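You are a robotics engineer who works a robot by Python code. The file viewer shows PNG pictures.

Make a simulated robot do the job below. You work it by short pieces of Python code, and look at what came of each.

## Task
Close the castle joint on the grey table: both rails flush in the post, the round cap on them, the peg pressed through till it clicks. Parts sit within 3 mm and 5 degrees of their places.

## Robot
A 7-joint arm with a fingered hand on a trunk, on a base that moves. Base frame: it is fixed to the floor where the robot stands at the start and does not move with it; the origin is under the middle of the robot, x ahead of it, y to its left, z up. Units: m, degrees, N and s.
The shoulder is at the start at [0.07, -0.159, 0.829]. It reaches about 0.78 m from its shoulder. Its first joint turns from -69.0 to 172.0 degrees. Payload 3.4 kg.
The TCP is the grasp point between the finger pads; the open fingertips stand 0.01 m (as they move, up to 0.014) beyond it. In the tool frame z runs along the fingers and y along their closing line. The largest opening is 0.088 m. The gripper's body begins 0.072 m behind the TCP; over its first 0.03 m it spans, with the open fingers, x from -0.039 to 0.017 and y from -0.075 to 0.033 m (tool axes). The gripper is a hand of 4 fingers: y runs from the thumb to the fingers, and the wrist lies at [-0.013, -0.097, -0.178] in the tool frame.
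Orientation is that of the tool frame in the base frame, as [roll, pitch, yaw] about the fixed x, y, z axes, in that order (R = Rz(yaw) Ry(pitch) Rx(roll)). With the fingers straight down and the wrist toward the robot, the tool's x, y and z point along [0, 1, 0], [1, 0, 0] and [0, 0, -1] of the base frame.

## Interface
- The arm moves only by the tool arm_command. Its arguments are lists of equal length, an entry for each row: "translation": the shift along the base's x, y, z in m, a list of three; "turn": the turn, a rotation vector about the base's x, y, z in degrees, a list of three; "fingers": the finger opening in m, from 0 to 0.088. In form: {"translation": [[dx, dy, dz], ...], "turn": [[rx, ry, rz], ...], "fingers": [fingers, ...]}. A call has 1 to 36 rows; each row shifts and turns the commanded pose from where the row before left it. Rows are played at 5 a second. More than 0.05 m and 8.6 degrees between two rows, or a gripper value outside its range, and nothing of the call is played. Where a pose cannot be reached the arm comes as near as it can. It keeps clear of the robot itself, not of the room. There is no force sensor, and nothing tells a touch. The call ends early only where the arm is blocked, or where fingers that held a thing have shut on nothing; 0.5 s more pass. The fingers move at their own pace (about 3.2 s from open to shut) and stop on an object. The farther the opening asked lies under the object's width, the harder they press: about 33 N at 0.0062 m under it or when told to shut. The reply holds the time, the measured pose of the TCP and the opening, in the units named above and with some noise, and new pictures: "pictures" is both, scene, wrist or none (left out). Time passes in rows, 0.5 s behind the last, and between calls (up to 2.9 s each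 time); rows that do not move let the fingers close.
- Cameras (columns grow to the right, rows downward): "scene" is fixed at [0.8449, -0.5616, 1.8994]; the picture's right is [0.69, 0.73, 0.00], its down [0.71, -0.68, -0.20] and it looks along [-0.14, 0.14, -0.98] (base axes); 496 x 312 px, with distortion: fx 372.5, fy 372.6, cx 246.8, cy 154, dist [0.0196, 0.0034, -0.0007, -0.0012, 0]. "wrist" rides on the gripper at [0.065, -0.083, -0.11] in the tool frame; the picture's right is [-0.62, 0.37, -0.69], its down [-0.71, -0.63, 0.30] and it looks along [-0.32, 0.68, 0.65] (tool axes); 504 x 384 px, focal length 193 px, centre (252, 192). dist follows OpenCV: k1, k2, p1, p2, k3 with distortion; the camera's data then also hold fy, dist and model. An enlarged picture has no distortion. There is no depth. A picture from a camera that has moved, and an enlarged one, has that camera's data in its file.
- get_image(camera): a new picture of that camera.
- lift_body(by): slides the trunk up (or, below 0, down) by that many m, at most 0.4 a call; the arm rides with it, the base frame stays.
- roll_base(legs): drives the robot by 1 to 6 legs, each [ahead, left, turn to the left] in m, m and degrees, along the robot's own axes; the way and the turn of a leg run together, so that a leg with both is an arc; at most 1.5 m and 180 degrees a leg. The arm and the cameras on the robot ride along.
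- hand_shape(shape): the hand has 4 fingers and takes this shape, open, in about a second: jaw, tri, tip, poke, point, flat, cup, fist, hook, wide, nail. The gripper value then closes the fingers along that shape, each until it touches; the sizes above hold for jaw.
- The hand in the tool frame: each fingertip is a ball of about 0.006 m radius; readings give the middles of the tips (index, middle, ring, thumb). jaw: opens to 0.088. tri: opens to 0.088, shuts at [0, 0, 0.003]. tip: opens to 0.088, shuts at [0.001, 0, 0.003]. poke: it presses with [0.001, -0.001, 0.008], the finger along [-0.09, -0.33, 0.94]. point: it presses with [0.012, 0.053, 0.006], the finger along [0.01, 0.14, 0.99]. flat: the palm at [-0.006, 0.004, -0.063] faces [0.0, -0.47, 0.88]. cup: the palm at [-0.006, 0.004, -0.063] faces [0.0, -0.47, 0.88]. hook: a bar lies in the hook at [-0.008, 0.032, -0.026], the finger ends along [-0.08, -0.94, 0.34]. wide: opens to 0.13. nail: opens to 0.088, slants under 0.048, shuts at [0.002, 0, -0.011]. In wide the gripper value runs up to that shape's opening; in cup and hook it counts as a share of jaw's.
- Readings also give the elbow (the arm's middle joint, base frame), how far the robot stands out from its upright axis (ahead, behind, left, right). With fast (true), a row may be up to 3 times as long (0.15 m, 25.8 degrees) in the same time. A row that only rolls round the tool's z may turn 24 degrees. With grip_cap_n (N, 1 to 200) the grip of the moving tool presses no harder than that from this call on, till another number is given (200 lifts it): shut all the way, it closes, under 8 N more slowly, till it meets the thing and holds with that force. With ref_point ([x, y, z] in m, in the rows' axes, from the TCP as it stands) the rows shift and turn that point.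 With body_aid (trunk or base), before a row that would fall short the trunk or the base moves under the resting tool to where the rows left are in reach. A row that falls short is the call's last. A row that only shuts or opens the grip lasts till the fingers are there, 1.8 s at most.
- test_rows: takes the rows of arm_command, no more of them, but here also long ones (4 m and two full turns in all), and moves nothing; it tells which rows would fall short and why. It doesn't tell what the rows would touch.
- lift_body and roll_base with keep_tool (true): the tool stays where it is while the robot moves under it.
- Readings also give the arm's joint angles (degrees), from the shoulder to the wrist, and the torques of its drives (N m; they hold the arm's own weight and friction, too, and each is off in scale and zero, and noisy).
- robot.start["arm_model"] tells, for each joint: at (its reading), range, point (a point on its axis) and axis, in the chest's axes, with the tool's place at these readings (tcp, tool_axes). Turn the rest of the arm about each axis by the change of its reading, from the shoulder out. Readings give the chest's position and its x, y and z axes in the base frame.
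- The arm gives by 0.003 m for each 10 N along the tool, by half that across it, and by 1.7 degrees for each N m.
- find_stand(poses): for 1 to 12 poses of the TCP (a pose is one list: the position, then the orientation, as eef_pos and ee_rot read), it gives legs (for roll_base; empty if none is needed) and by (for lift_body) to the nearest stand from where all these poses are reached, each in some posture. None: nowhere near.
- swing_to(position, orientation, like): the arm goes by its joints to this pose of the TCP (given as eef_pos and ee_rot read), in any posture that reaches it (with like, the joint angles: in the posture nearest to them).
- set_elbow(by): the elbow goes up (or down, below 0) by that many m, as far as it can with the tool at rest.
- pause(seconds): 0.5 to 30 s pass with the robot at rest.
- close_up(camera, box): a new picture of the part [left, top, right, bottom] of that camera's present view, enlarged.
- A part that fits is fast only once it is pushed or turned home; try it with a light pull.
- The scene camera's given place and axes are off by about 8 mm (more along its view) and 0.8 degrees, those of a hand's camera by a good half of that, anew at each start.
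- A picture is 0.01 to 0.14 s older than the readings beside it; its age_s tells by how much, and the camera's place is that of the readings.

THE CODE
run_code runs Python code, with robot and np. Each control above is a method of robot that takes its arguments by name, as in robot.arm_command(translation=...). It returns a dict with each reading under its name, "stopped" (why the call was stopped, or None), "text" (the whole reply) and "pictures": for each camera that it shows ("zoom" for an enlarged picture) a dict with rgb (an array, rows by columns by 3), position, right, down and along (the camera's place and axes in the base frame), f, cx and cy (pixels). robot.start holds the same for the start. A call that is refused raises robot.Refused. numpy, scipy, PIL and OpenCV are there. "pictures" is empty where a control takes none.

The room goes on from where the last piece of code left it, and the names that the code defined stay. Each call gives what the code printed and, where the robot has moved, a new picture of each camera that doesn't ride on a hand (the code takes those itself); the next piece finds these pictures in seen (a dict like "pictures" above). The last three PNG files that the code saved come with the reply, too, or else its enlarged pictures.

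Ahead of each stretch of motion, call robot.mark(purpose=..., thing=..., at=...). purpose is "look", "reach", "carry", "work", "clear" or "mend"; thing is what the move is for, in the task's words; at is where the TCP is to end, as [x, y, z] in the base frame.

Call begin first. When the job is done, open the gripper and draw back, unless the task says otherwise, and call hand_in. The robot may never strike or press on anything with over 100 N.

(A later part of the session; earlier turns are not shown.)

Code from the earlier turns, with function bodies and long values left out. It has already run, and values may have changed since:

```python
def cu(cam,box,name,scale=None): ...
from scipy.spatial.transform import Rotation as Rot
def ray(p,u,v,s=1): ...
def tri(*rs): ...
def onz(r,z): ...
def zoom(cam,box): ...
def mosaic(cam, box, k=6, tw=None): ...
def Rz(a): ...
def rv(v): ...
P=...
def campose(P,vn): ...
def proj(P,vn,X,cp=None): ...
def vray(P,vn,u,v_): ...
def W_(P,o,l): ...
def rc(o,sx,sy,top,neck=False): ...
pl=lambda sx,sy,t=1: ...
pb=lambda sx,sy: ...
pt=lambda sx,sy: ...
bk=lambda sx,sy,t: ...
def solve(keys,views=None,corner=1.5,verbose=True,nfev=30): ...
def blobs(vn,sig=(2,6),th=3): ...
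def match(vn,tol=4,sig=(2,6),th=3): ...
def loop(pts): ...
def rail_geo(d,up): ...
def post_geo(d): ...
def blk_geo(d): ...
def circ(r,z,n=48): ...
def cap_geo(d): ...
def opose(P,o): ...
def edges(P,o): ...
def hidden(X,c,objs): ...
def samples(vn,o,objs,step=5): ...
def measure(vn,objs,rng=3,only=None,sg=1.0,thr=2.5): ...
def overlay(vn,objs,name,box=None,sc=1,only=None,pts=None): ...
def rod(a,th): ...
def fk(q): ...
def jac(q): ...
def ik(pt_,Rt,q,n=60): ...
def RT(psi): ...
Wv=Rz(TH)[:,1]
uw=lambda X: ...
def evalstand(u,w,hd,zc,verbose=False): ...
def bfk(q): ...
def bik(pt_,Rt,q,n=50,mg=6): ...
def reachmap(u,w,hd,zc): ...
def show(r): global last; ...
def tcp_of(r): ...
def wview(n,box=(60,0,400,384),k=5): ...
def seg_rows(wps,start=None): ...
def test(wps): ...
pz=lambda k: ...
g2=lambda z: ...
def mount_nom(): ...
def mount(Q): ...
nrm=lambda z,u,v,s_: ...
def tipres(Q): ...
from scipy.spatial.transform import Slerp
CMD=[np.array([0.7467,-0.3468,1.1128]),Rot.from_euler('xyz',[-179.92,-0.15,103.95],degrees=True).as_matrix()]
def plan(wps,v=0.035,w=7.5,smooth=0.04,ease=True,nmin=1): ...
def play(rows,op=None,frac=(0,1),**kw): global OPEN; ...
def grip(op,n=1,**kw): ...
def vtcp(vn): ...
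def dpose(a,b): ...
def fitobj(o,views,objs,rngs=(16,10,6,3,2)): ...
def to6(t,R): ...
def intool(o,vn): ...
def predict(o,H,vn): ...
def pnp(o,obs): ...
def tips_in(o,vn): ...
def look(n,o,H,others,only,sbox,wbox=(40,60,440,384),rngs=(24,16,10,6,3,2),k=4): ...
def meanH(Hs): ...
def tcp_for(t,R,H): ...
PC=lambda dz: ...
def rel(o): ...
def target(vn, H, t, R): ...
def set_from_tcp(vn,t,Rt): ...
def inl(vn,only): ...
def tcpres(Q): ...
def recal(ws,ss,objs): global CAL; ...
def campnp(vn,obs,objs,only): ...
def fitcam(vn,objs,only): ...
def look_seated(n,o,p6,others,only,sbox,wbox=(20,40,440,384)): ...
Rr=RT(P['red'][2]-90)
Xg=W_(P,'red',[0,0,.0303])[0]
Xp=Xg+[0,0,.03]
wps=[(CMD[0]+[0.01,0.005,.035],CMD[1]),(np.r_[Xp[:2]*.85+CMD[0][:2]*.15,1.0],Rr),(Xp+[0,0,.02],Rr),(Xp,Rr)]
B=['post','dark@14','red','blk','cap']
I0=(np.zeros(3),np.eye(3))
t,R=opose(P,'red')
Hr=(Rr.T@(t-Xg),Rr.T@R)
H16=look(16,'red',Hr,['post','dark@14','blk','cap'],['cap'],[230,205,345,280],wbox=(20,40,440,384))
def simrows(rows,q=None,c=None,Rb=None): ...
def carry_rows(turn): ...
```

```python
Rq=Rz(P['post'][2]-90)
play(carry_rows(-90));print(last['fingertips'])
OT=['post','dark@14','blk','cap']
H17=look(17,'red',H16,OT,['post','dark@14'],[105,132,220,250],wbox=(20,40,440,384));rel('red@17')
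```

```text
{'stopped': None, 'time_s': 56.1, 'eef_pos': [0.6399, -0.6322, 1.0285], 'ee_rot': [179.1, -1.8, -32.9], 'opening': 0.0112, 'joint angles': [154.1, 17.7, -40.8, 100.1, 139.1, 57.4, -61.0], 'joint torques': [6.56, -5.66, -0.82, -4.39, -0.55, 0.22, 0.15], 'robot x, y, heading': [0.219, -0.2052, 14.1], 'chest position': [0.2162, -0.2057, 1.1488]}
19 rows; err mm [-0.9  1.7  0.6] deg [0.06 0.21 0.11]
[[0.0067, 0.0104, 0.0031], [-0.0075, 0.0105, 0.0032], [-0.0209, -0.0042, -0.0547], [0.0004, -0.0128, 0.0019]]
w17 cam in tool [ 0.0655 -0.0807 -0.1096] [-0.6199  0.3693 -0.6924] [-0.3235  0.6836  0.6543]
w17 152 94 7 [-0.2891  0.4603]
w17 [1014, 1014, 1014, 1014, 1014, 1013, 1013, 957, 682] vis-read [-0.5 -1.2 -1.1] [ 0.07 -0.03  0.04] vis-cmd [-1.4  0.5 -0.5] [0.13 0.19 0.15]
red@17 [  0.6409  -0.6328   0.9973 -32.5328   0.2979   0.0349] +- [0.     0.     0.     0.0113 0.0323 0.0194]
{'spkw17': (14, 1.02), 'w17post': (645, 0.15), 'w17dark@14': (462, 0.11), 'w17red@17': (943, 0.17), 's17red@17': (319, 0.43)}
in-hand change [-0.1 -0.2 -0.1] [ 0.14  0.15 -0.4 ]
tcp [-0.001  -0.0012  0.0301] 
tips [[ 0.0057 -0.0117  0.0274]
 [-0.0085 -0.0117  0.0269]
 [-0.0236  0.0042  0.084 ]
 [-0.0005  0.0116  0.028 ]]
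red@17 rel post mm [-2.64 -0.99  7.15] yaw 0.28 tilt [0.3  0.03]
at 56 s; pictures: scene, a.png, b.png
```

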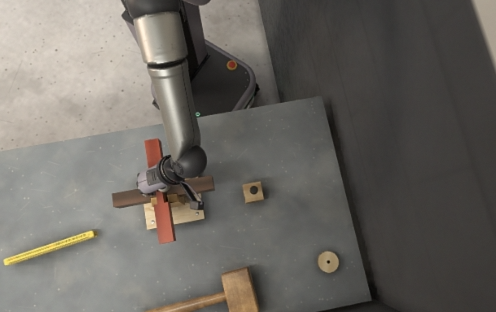

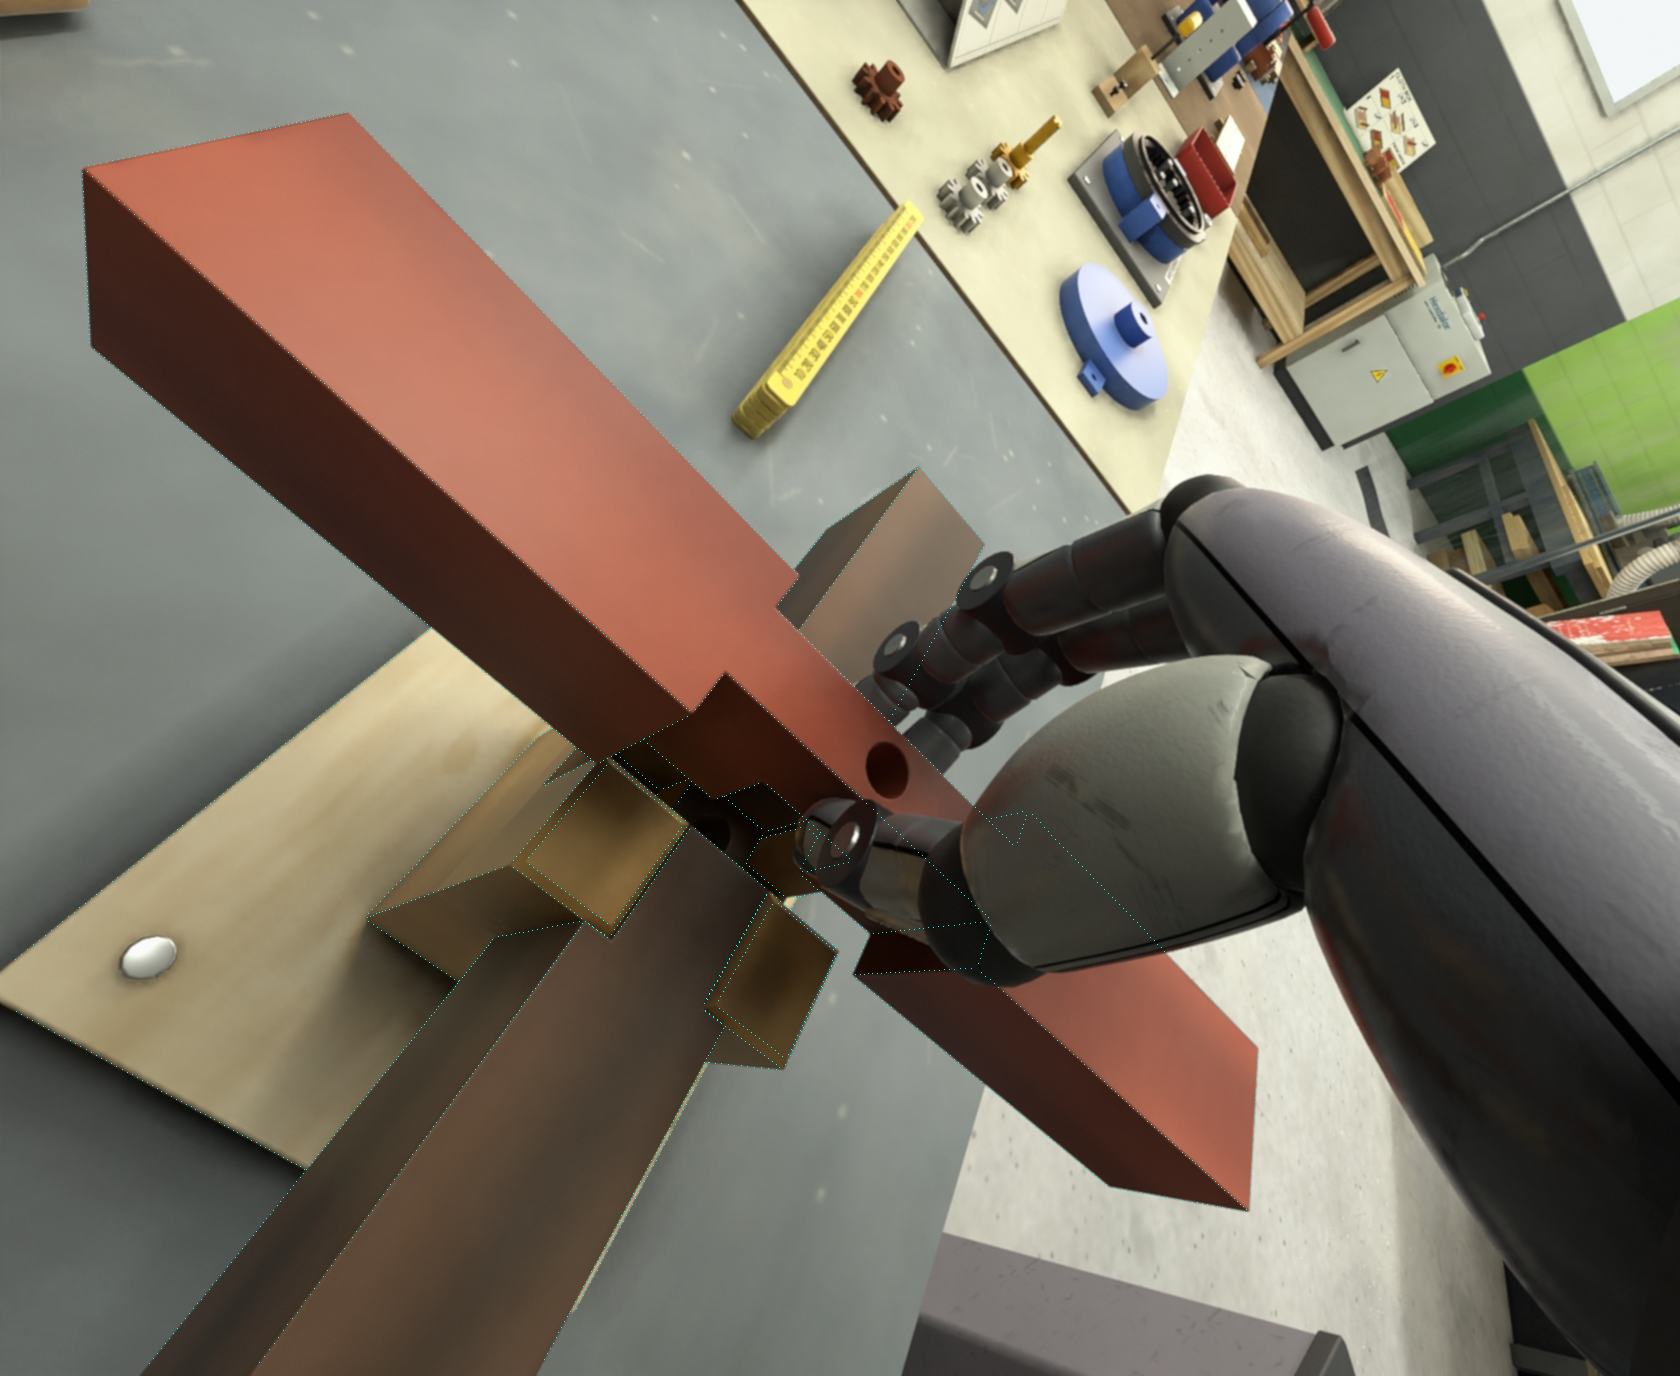

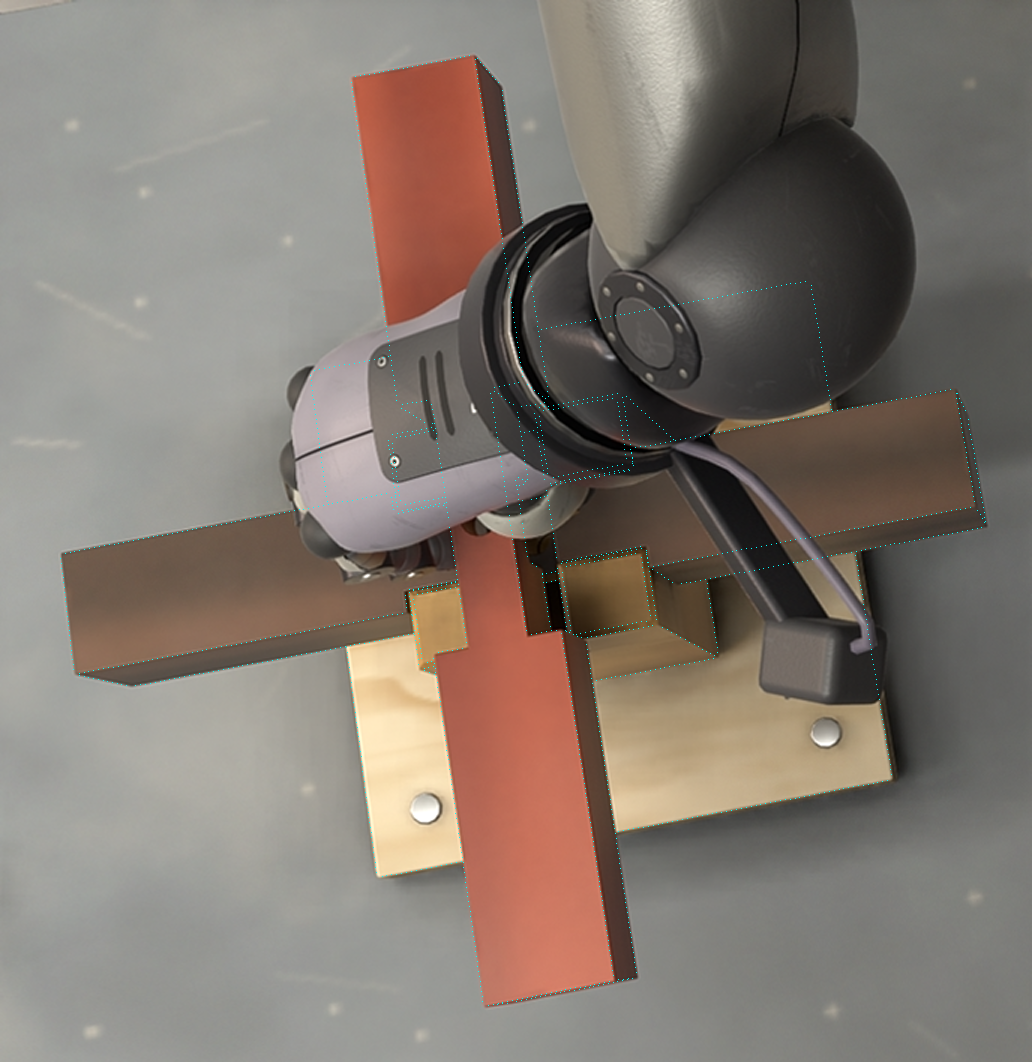

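```python
play(plan([target('w17',H17,PC(.0025),Rq)],v=0.003))
H18=look(18,'red',H17,OT,['post','dark@14'],[105,132,220,250],wbox=(20,40,440,384),rngs=(6,3,2));rel('red@18')
import os;os.remove('b.png');overlay('w18',OT+['red@18'],'a',(450,600,1100,1100),1.5)
```

```text
{'stopped': None, 'time_s': 57.3, 'eef_pos': [0.6408, -0.6309, 1.0235], 'ee_rot': [178.7, -1.6, -33.3], 'opening': 0.0087, 'joint angles': [153.1, 17.5, -40.1, 100.1, 139.4, 57.7, -59.9], 'joint torques': [6.71, -5.43, -0.69, -4.72, -0.43, 0.3, 0.16], 'robot x, y, heading': [0.219, -0.2052, 14.1], 'chest position': [0.2163, -0.2057, 1.1488]}
4 rows; err mm [-0.6  0.1  0.2] deg [ 0.1   0.47 -0.02]
w18 cam in tool [ 0.0658 -0.0834 -0.1091] [-0.6206  0.3667 -0.6931] [-0.3261  0.6831  0.6534]
w18 152 96 8 [-0.2261  0.5166]
w18 [843, 843, 843, 842, 842, 666, 665, 647, 213] vis-read [-0.1  1.4 -0.4] [-0.01 -0.02 -0.01] vis-cmd [-0.7  1.5 -0.1] [ 0.09  0.45 -0.03]
red@18 [  0.6421  -0.6294   0.9927 -32.4705  -0.4661  -0.1119] +- [0.0001 0.0001 0.0001 0.0746 0.242  0.0644]
{'spkw18': (16, 0.64), 'w18post': (464, 0.17), 'w18dark@14': (447, 0.12), 'w18red@18': (67, 0.58), 's18red@18': (40, 0.75)}
in-hand change [0.2 0.2 0.3] [-0.27  0.32 -0.52]
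tcp [-0.0011 -0.0011  0.0304] 
tips [[ 0.008  -0.01    0.0273]
 [-0.0086 -0.0116  0.0272]
 [-0.0233  0.0042  0.0845]
 [-0.0016  0.0125  0.0277]]
red@18 rel post mm [ 0.91 -0.16  2.55] yaw 0.34 tilt [-0.47 -0.11]
at 57 s; pictures: scene, a.png
```

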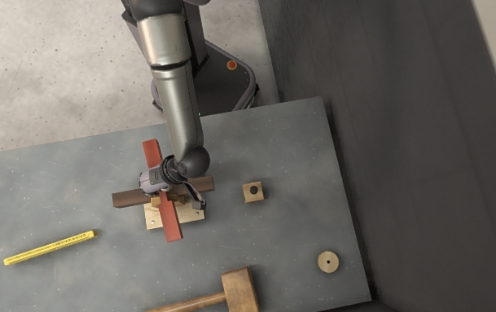

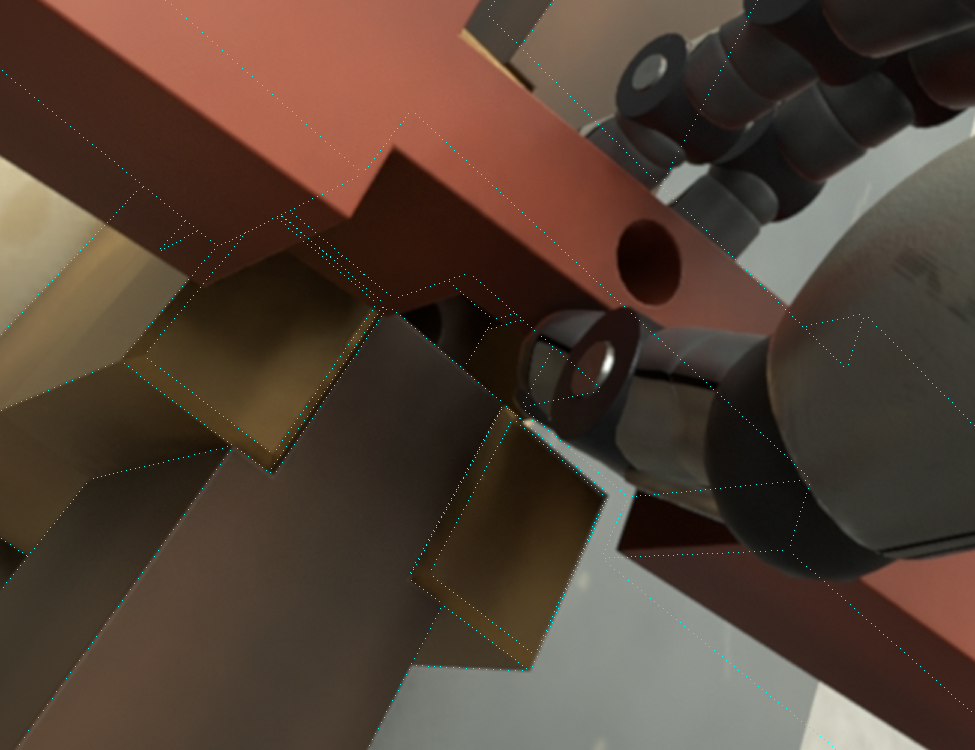

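```python
print(last['text'])
A=OT+['red@18'];P['red@18'][3]+=7;P['red@18'][:2]+=Wv[:2]*.001
fitobj('red@18',['w18','s18'],A,(30,24,16,10,6,3,2));fitcam('w18',A,['post','dark@14']);fitobj('red@18',['w18','s18'],A,(3,2));rel('red@18');tips_in('red@18','w18')
H18=intool('red@18','w18');print(dpose(H18,H17));overlay('w18',A,'a');overlay('s18',A,'b',sc=1.2)
```

```text
time_s: 57.3
eef_pos: [0.6408, -0.6309, 1.0235]
ee_rot: [178.7, -1.6, -33.3]
opening: 0.0087
shape: tri
fingertips: [[0.0091, 0.0087, 0.0035], [-0.0075, 0.0105, 0.0032], [-0.0209, -0.0042, -0.0547], [-0.0008, -0.0137, 0.0025]]
joint angles: [153.1, 17.5, -40.1, 100.1, 139.4, 57.7, -59.9]
joint torques: [6.71, -5.43, -0.69, -4.72, -0.43, 0.3, 0.16]
elbow: [0.4793, -0.4052, 1.3708]
joints allow a turn about the tool's z of: [130.0, -70.0]
trunk travel left (down, up): [-0.771, 0.069]
robot x, y, heading: [0.219, -0.2052, 14.1]
stands out: [0.447, 0.252, 0.246, 0.549]
chest position: [0.2163, -0.2057, 1.1488]
chest axes: [[0.9704, 0.2415, -0.0005], [-0.2415, 0.9704, 0.0018], [0.001, -0.0016, 1.0]]
red@18 [  0.6429  -0.6282   0.9925 -26.8522   0.0915   0.0603] +- [0.     0.     0.     0.0112 0.0322 0.0204]
{'spkw18': (16, 0.64), 'w18post': (464, 0.17), 'w18dark@14': (447, 0.12), 'w18red@18': (855, 0.16), 's18red@18': (315, 0.33)}
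w18 152 96 8 [-0.3133  0.6016]
w18 [866, 864, 864, 864, 864, 864, 691, 659, 282] vis-read [-0.1  1.4 -0.4] [-0.01 -0.03 -0.  ] vis-cmd [-0.7  1.5 -0.2] [ 0.09  0.44 -0.03]
red@18 [  0.6429  -0.6282   0.9924 -26.8511   0.094    0.051 ] +- [0.     0.     0.     0.0112 0.0321 0.0204]
{'spkw18': (16, 0.76), 'w18post': (487, 0.18), 'w18dark@14': (460, 0.11), 'w18red@18': (856, 0.16), 's18red@18': (317, 0.32)}
red@18 rel post mm [ 2.29 -0.13  2.22] yaw 5.96 tilt [0.09 0.05]
tcp [-0.0014 -0.0021  0.0307] 
tips [[ 0.0068 -0.0119  0.0277]
 [-0.0099 -0.0118  0.0275]
 [-0.0231  0.0059  0.0846]
 [-0.0005  0.0115  0.0278]]
(array([ 0.2, -1.2,  0.5]), array([ 0.45,  0.26, -6.12]))
at 57 s; pictures: a.png, b.png
```

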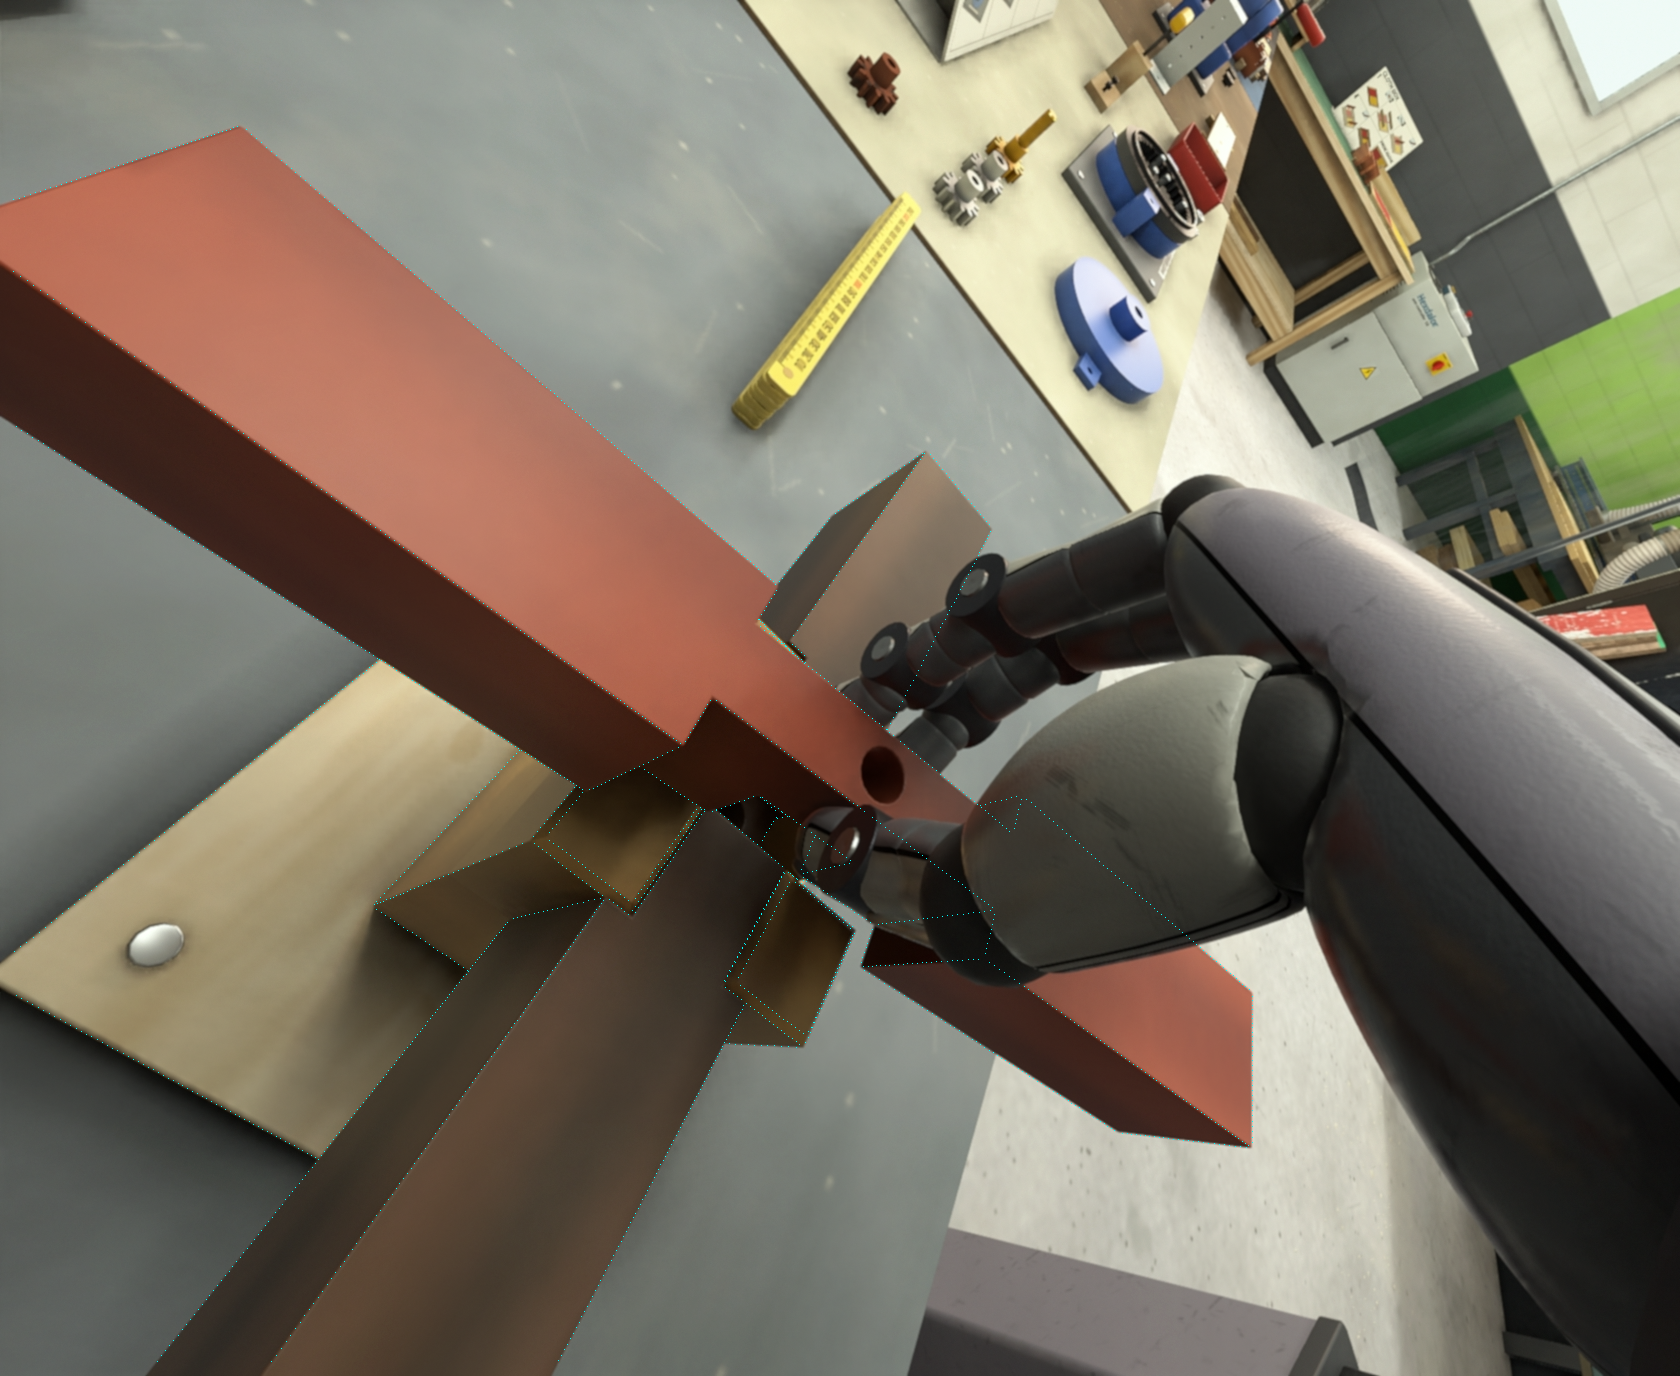

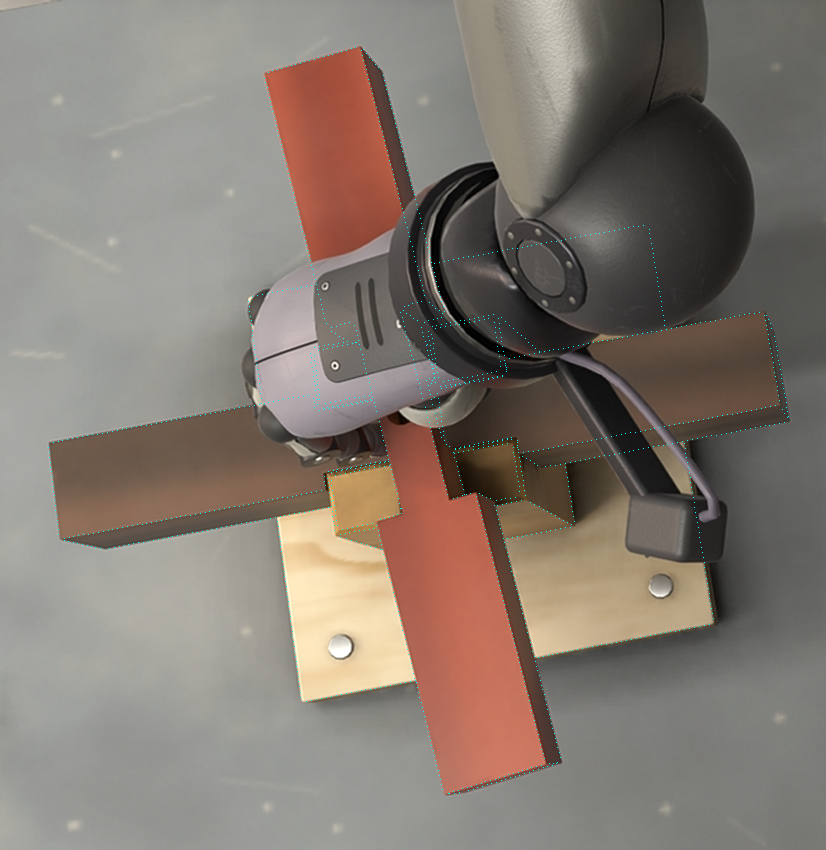

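```python
play(plan([target('w18',H18,PC(.0023)+Wv*.0003,Rq)],v=0.003,w=2.2));print(last['fingertips'])
H19=look(19,'red',H18,OT,['post','dark@14'],[105,132,220,250],wbox=(20,40,440,384));rel('red@19')
overlay('s19',OT+['red@19'],'b');overlay('w19',OT+['red@19'],'a',(450,600,1100,1100),1.5)
```

```text
{'stopped': None, 'time_s': 58.8, 'eef_pos': [0.6395, -0.6304, 1.0232], 'ee_rot': [178.7, -1.6, -39.3], 'opening': 0.0087, 'joint angles': [151.8, 18.3, -40.0, 97.5, 142.0, 61.6, -57.3], 'joint torques': [7.82, -6.54, -0.92, -4.2, -0.59, 0.18, 0.16], 'robot x, y, heading': [0.219, -0.2052, 14.1], 'chest position': [0.2163, -0.2057, 1.1488]}
5 rows; err mm [-0.6  1.9 -0.1] deg [ 0.26  0.45 -0.06]
[[0.006, 0.0085, 0.0037], [-0.0068, 0.0084, 0.0034], [-0.0209, -0.0042, -0.0547], [0.0, -0.0128, 0.0033]]
w19 cam in tool [ 0.0662 -0.0824 -0.112 ] [-0.6221  0.3669 -0.6917] [-0.3243  0.6834  0.6541]
w19 152 84 6 [-0.4732  0.4349]
w19 [934, 933, 933, 933, 933, 933, 933, 705, 144] vis-read [-0.9  0.2  0.8] [-0.06 -0.09 -0.06] vis-cmd [-1.5  2.2  0.7] [ 0.2   0.36 -0.12]
red@19 [  0.6408  -0.6291   0.9934 -39.4066  -0.3731   0.8114] +- [0.     0.     0.     0.0117 0.0343 0.0196]
{'spkw19': (12, 0.86), 'w19post': (544, 0.16), 'w19dark@14': (461, 0.16), 'w19red@19': (901, 0.21), 's19red@19': (312, 0.43)}
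in-hand change [-0.2  0.1 -0. ] [-0.7  -0.95  6.46]
tcp [-0.0014 -0.0024  0.0306] 
tips [[ 0.0048 -0.011   0.0273]
 [-0.008  -0.0109  0.0271]
 [-0.0247  0.0027  0.0843]
 [-0.0012  0.0103  0.0271]]
red@19 rel post mm [0.43 1.17 3.19] yaw -6.59 tilt [-0.37  0.81]
at 59 s; pictures: scene, b.png, a.png
```

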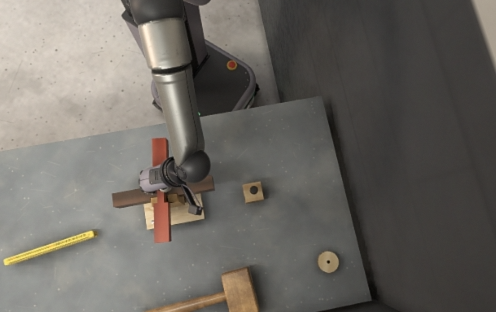

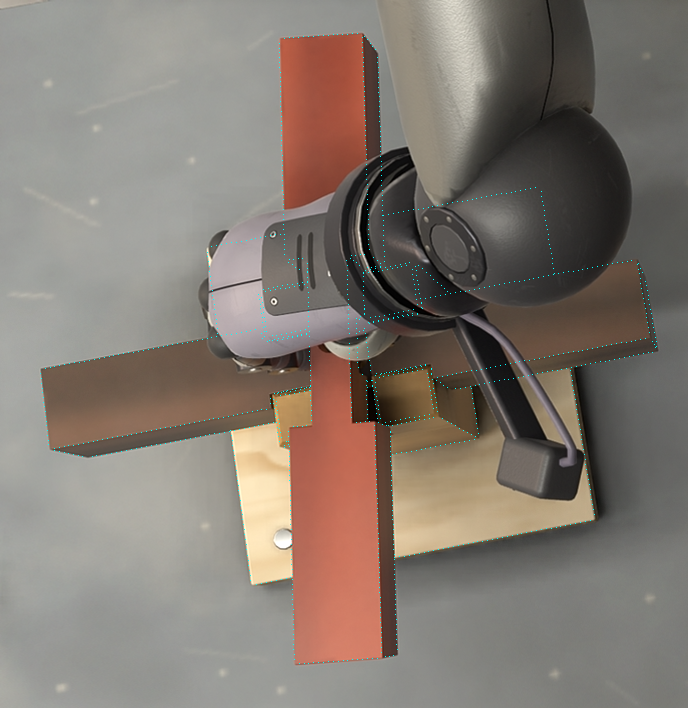

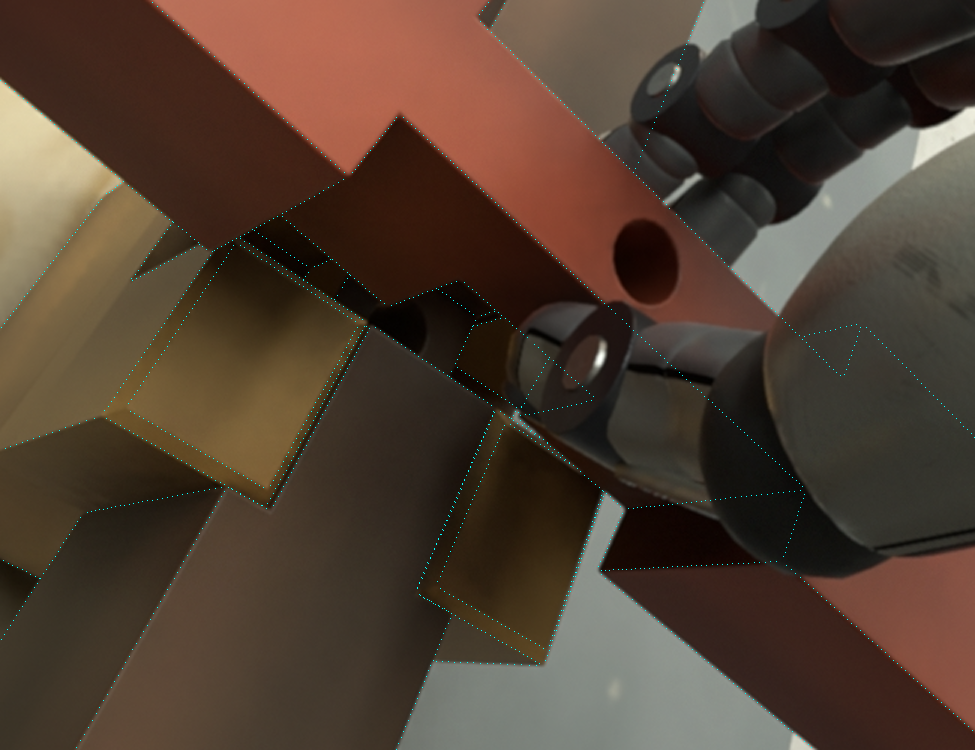

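```python
play(plan([target('w19',H19,PC(.002),Rq)],v=0.003,w=2.2));print(last['fingertips'])
H20=look(20,'red',H19,OT,['post','dark@14'],[105,132,220,250],wbox=(20,40,440,384));rel('red@20')
n=20;q=P['red@20']
if np.linalg.norm(q[:2]-P['post'][:2])<.002 and abs(q[3]-P['post'][2]+90)<1.3:
    a=target('w20',H20,PC(.001),Rq);b=target('w20',H20,PC(-.006),Rq)
    play([a]+[(a[0]+(b[0]-a[0])*f,b[1]) for f in(.28,.6,1)]);print(last['fingertips'])
    H21=look(21,'red',H20,OT,['post','dark@14'],[105,132,220,250],wbox=(20,40,440,384));rel('red@21');n=21
overlay('s%d'%n,OT+['red@%d'%n],'b');overlay('w%d'%n,OT+['red@%d'%n],'a',(450,600,1100,1100),1.5)
```

```text
{'stopped': None, 'time_s': 60.4, 'eef_pos': [0.6401, -0.6321, 1.0224], 'ee_rot': [179.1, -2.9, -32.7], 'opening': 0.0092, 'joint angles': [154.0, 17.6, -40.4, 101.4, 138.0, 55.9, -58.9], 'joint torques': [6.38, -5.73, -0.23, -4.85, -0.47, 0.29, 0.09], 'robot x, y, heading': [0.219, -0.2052, 14.1], 'chest position': [0.2162, -0.2057, 1.1488]}
5 rows; err mm [-0.4  1.4  0.3] deg [-0.03  0.05 -0.04]
[[0.0074, 0.0076, 0.0032], [-0.0073, 0.0103, 0.0039], [-0.0209, -0.0042, -0.0547], [-0.0012, -0.0136, 0.003]]
w20 cam in tool [ 0.0666 -0.0839 -0.1103] [-0.6184  0.3685 -0.6941] [-0.3244  0.6847  0.6526]
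w20 152 103 10 [0.0495 0.4595]
w20 [897, 897, 896, 896, 896, 896, 896, 697, 496] vis-read [0.2 0.6 0.5] [0.03 0.12 0.11] vis-cmd [-0.2  2.   0.8] [-0.01  0.17  0.07]
red@20 [  0.644   -0.6313   0.9926 -25.5457  -0.8684  -3.9281] +- [0.     0.     0.     0.0116 0.0327 0.0208]
{'spkw20': (20, 0.54), 'w20post': (533, 0.18), 'w20dark@14': (447, 0.13), 'w20red@20': (858, 0.19), 's20red@20': (321, 0.54)}
in-hand change [ 1.6  0.3 -0.2] [-0.28  3.83 -7.03]
tcp [-0.0012 -0.0022  0.0304] 
tips [[ 0.0051 -0.0107  0.0272]
 [-0.0098 -0.0116  0.0268]
 [-0.0202  0.0049  0.0855]
 [-0.0008  0.0114  0.0273]]
red@20 rel post mm [ 0.3  -2.81  2.4 ] yaw 7.27 tilt [-0.87 -3.93]
at 60 s; pictures: scene, b.png, a.png
```

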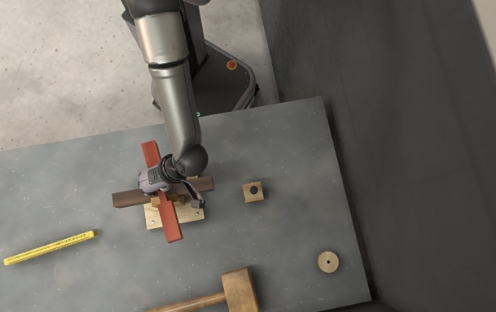

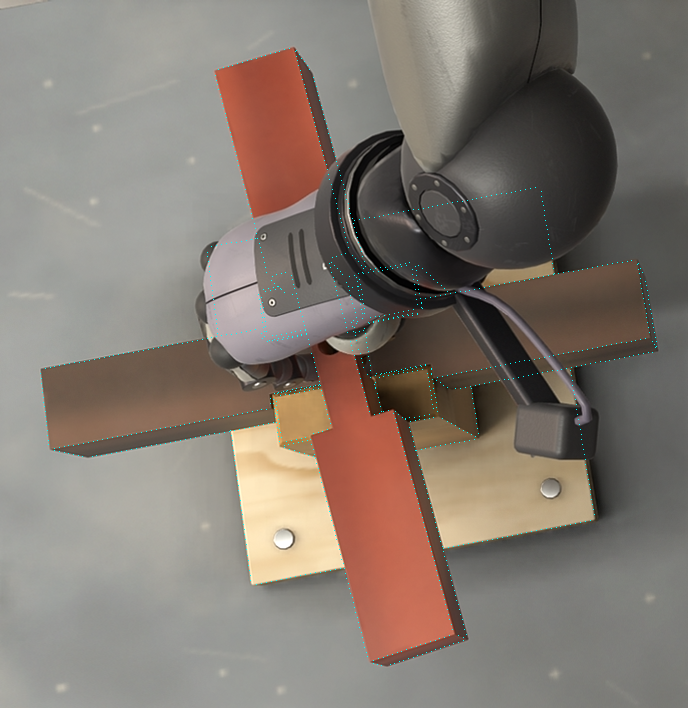

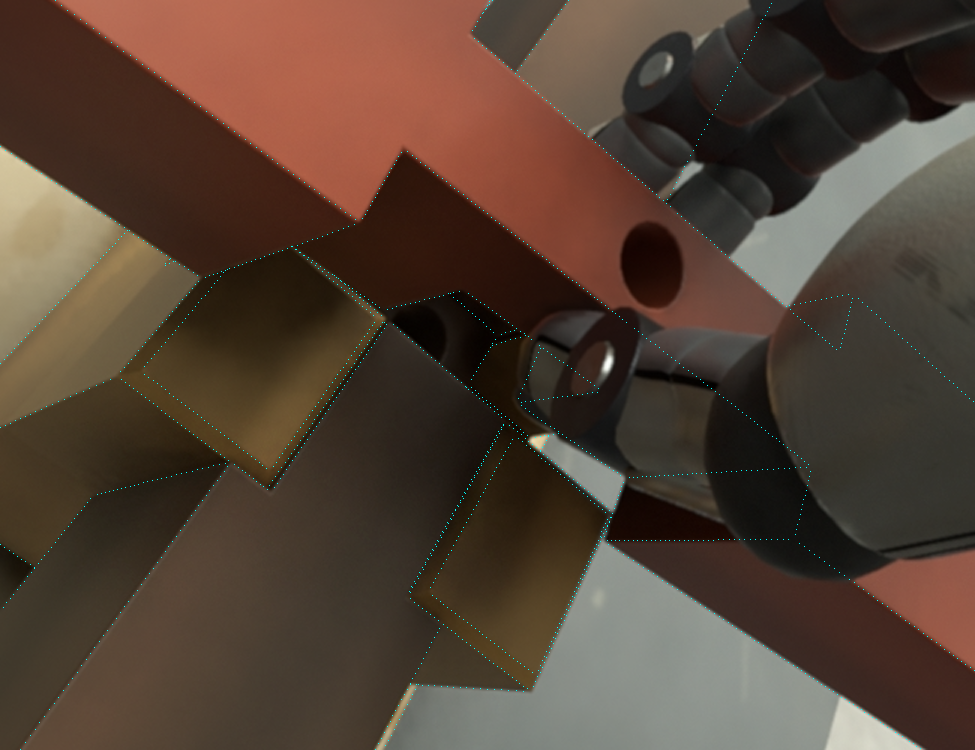

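```python
G=np.array([-.001,0,.027])
def about_grip(o,vn,dz,D):
    t,R=opose(P,o);g=R@G+t;tt,Rt=vtcp(vn);gn=PC(dz)+Rq@G
    return CMD[0]+(gn+D@(tt-g))-tt,D@CMD[1]
tilt=rv(Rq[:,1]*1.3)
play([about_grip('red@20','w20',dz,Rz(a)@tilt) for dz,a in[(.001,-1),(-.0003,-2.2),(-.0009,-3.6),(-.0014,-5),(-.002,-6.2),(-.0028,-7)]]);print(last['fingertips'])
H21=look(21,'red',H18,OT,['post','dark@14'],[105,132,220,250],wbox=(20,40,440,384),rngs=(30,24,16,10,6,3,2));rel('red@21');n=21
overlay('s%d'%n,OT+['red@%d'%n],'b');overlay('w%d'%n,OT+['red@%d'%n],'a',(450,600,1100,1100),1.5)
```

```text
{'stopped': None, 'time_s': 62.1, 'eef_pos': [0.6409, -0.6318, 1.0185], 'ee_rot': [179.2, -1.3, -39.8], 'opening': 0.0093, 'joint angles': [151.0, 18.7, -40.4, 97.2, 143.1, 61.0, -58.0], 'joint torques': [6.84, -6.51, -1.08, -5.09, -0.52, 0.2, 0.12], 'robot x, y, heading': [0.219, -0.2052, 14.1], 'chest position': [0.2172, -0.2054, 1.1467]}
6 rows; err mm [1.5 1.4 1.4] deg [ 0.24  0.22 -0.13]
[[0.0074, 0.0076, 0.0032], [-0.0073, 0.0104, 0.0033], [-0.0209, -0.0042, -0.0547], [-0.0012, -0.0136, 0.003]]
w21 cam in tool [ 0.0634 -0.081  -0.1098] [-0.6177  0.371  -0.6934] [-0.3232  0.6841  0.6538]
w21 152 87 8 [-0.2139  0.3593]
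w21 [929, 929, 929, 929, 836, 750, 245, 204, 112] vis-read [-2.5  0.9 -0.8] [ 0.09 -0.01  0.17] vis-cmd [-1.   2.2  0.7] [0.32 0.21 0.04]
red@21 [  0.6415  -0.6304   0.9873 -33.1025  -0.1583  -1.7314] +- [0.     0.     0.     0.0115 0.0322 0.0208]
{'spkw21': (16, 0.82), 'w21post': (542, 0.15), 'w21dark@14': (468, 0.18), 'w21red@21': (843, 0.17), 's21red@21': (327, 0.46)}
in-hand change [ 1.2  0.2 -0.2] [-0.62  2.18 -0.03]
tcp [-0.0014 -0.0023  0.0305] 
tips [[ 0.0051 -0.0107  0.0273]
 [-0.0099 -0.0118  0.0274]
 [-0.0212  0.0049  0.0853]
 [-0.0011  0.0113  0.0273]]
red@21 rel post mm [-0.25 -0.18 -2.85] yaw -0.29 tilt [-0.16 -1.73]
at 62 s; pictures: scene, b.png, a.png
```

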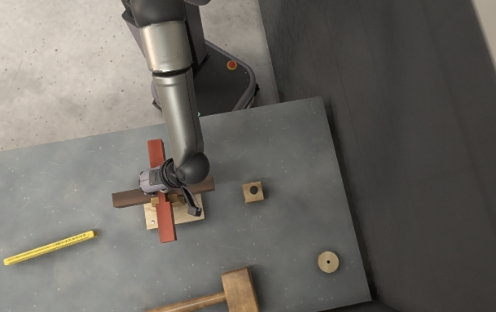

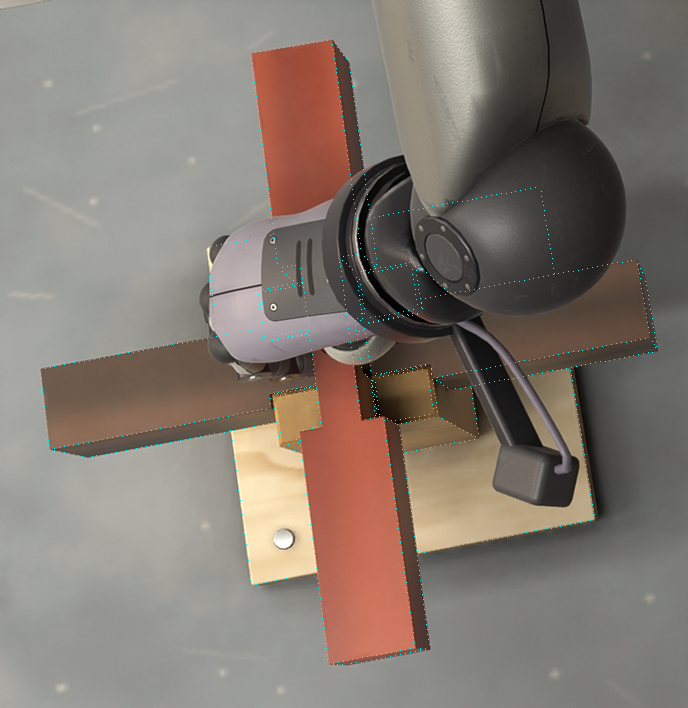

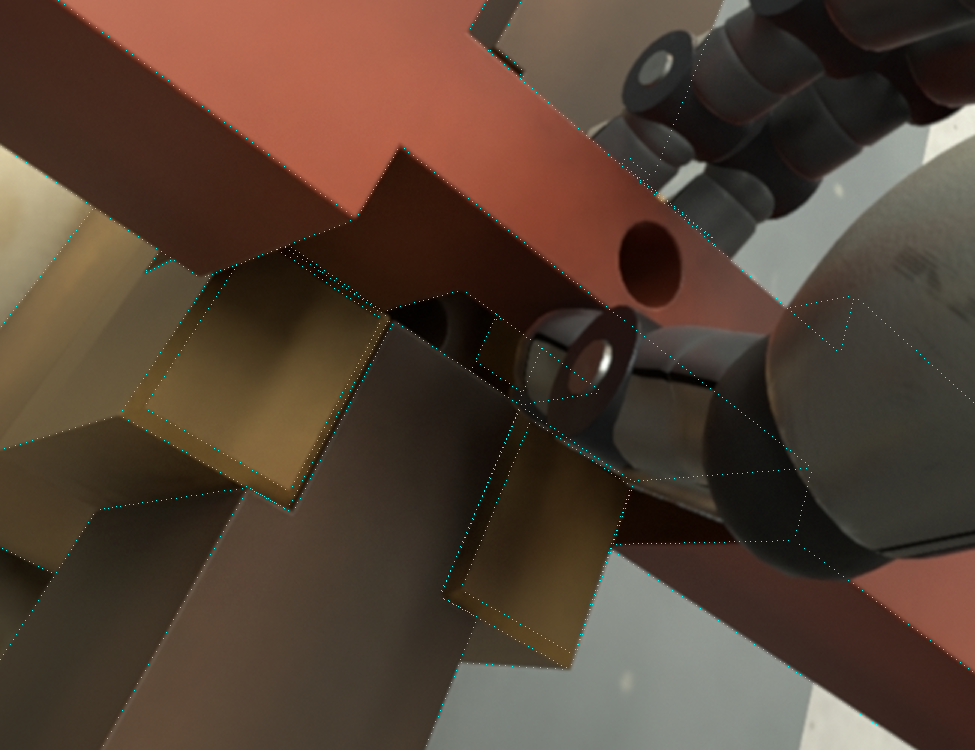

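```python
a=target('w21',H21,PC(-.009),Rq);b=target('w21',H21,PC(-.0205),Rq)
play(plan([a,b],v=0.005,smooth=0));print(last['fingertips'])
robot.mark(purpose='clear',thing='red rail',at=(CMD[0]+[0,0,.003]).tolist())
play([(CMD[0]+[0,0,z],CMD[1]) for z in(0,0,0,.001,.003)],0.03,frac=(-.4,1));print(last['fingertips'])
look_seated(22,'red',to6(PC(-.0357),Rq),OT,['post','dark@14'],[105,132,220,250])
```

```text
{'stopped': None, 'time_s': 64.4, 'eef_pos': [0.6394, -0.6318, 1.0], 'ee_rot': [178.9, 0.3, -39.3], 'opening': 0.0099, 'joint angles': [148.5, 20.6, -39.0, 96.1, 142.8, 60.8, -57.5], 'joint torques': [8.05, -6.26, 1.04, -3.55, 0.18, 0.19, 0.16], 'robot x, y, heading': [0.219, -0.2052, 14.1], 'chest position': [0.2159, -0.2058, 1.1484]}
6 rows; err mm [-0.7  1.6  0.5] deg [-0.05  0.28  0.08]
[[0.0074, 0.0076, 0.0032], [-0.0073, 0.0104, 0.0033], [-0.0209, -0.0042, -0.0547], [0.0002, -0.0139, 0.0028]]
{'stopped': None, 'time_s': 66.5, 'eef_pos': [0.6413, -0.6316, 1.0023], 'ee_rot': [179.0, 0.4, -39.6], 'opening': 0.0311, 'joint angles': [148.8, 20.6, -39.1, 95.9, 142.7, 61.2, -57.7], 'joint torques': [7.3, -6.23, -0.53, -3.97, -0.29, 0.29, 0.07], 'robot x, y, heading': [0.219, -0.2052, 14.1], 'chest position': [0.2167, -0.2058, 1.1475]}
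5 rows; err mm [ 1.2  1.8 -0.2] deg [ 0.09  0.29 -0.22]
[[0.0067, 0.0206, 0.0033], [-0.0064, 0.0201, 0.0028], [-0.0209, -0.0058, -0.0471], [0.0006, -0.0215, 0.0026]]
w22 cam in tool [ 0.0638 -0.0825 -0.1095] [-0.6216  0.3677 -0.6917] [-0.3238  0.6833  0.6543]
w22 152 104 8 [-0.2006  0.3316]
w22 [1078, 1078, 1078, 1077, 959, 624, 389, 297, 157] vis-read [-2.   0.9 -0.3] [-0.05 -0.09  0.07] vis-cmd [-0.8  2.7 -0.4] [ 0.04  0.2  -0.15]
red@22 [  0.6416  -0.63     0.9541 -32.8939   0.3029  -0.069 ] +- [0.     0.     0.     0.0132 0.0368 0.0277]
{'spkw22': (16, 0.66), 'w22post': (700, 0.2), 'w22dark@14': (496, 0.22), 'w22red@22': (722, 0.15), 's22red@22': (294, 0.43)}
red@22 rel post mm [  0.08  -0.02 -36.11] yaw -0.08 tilt [ 0.3  -0.07]
at 66 s; pictures: scene, a.png, b.png
```

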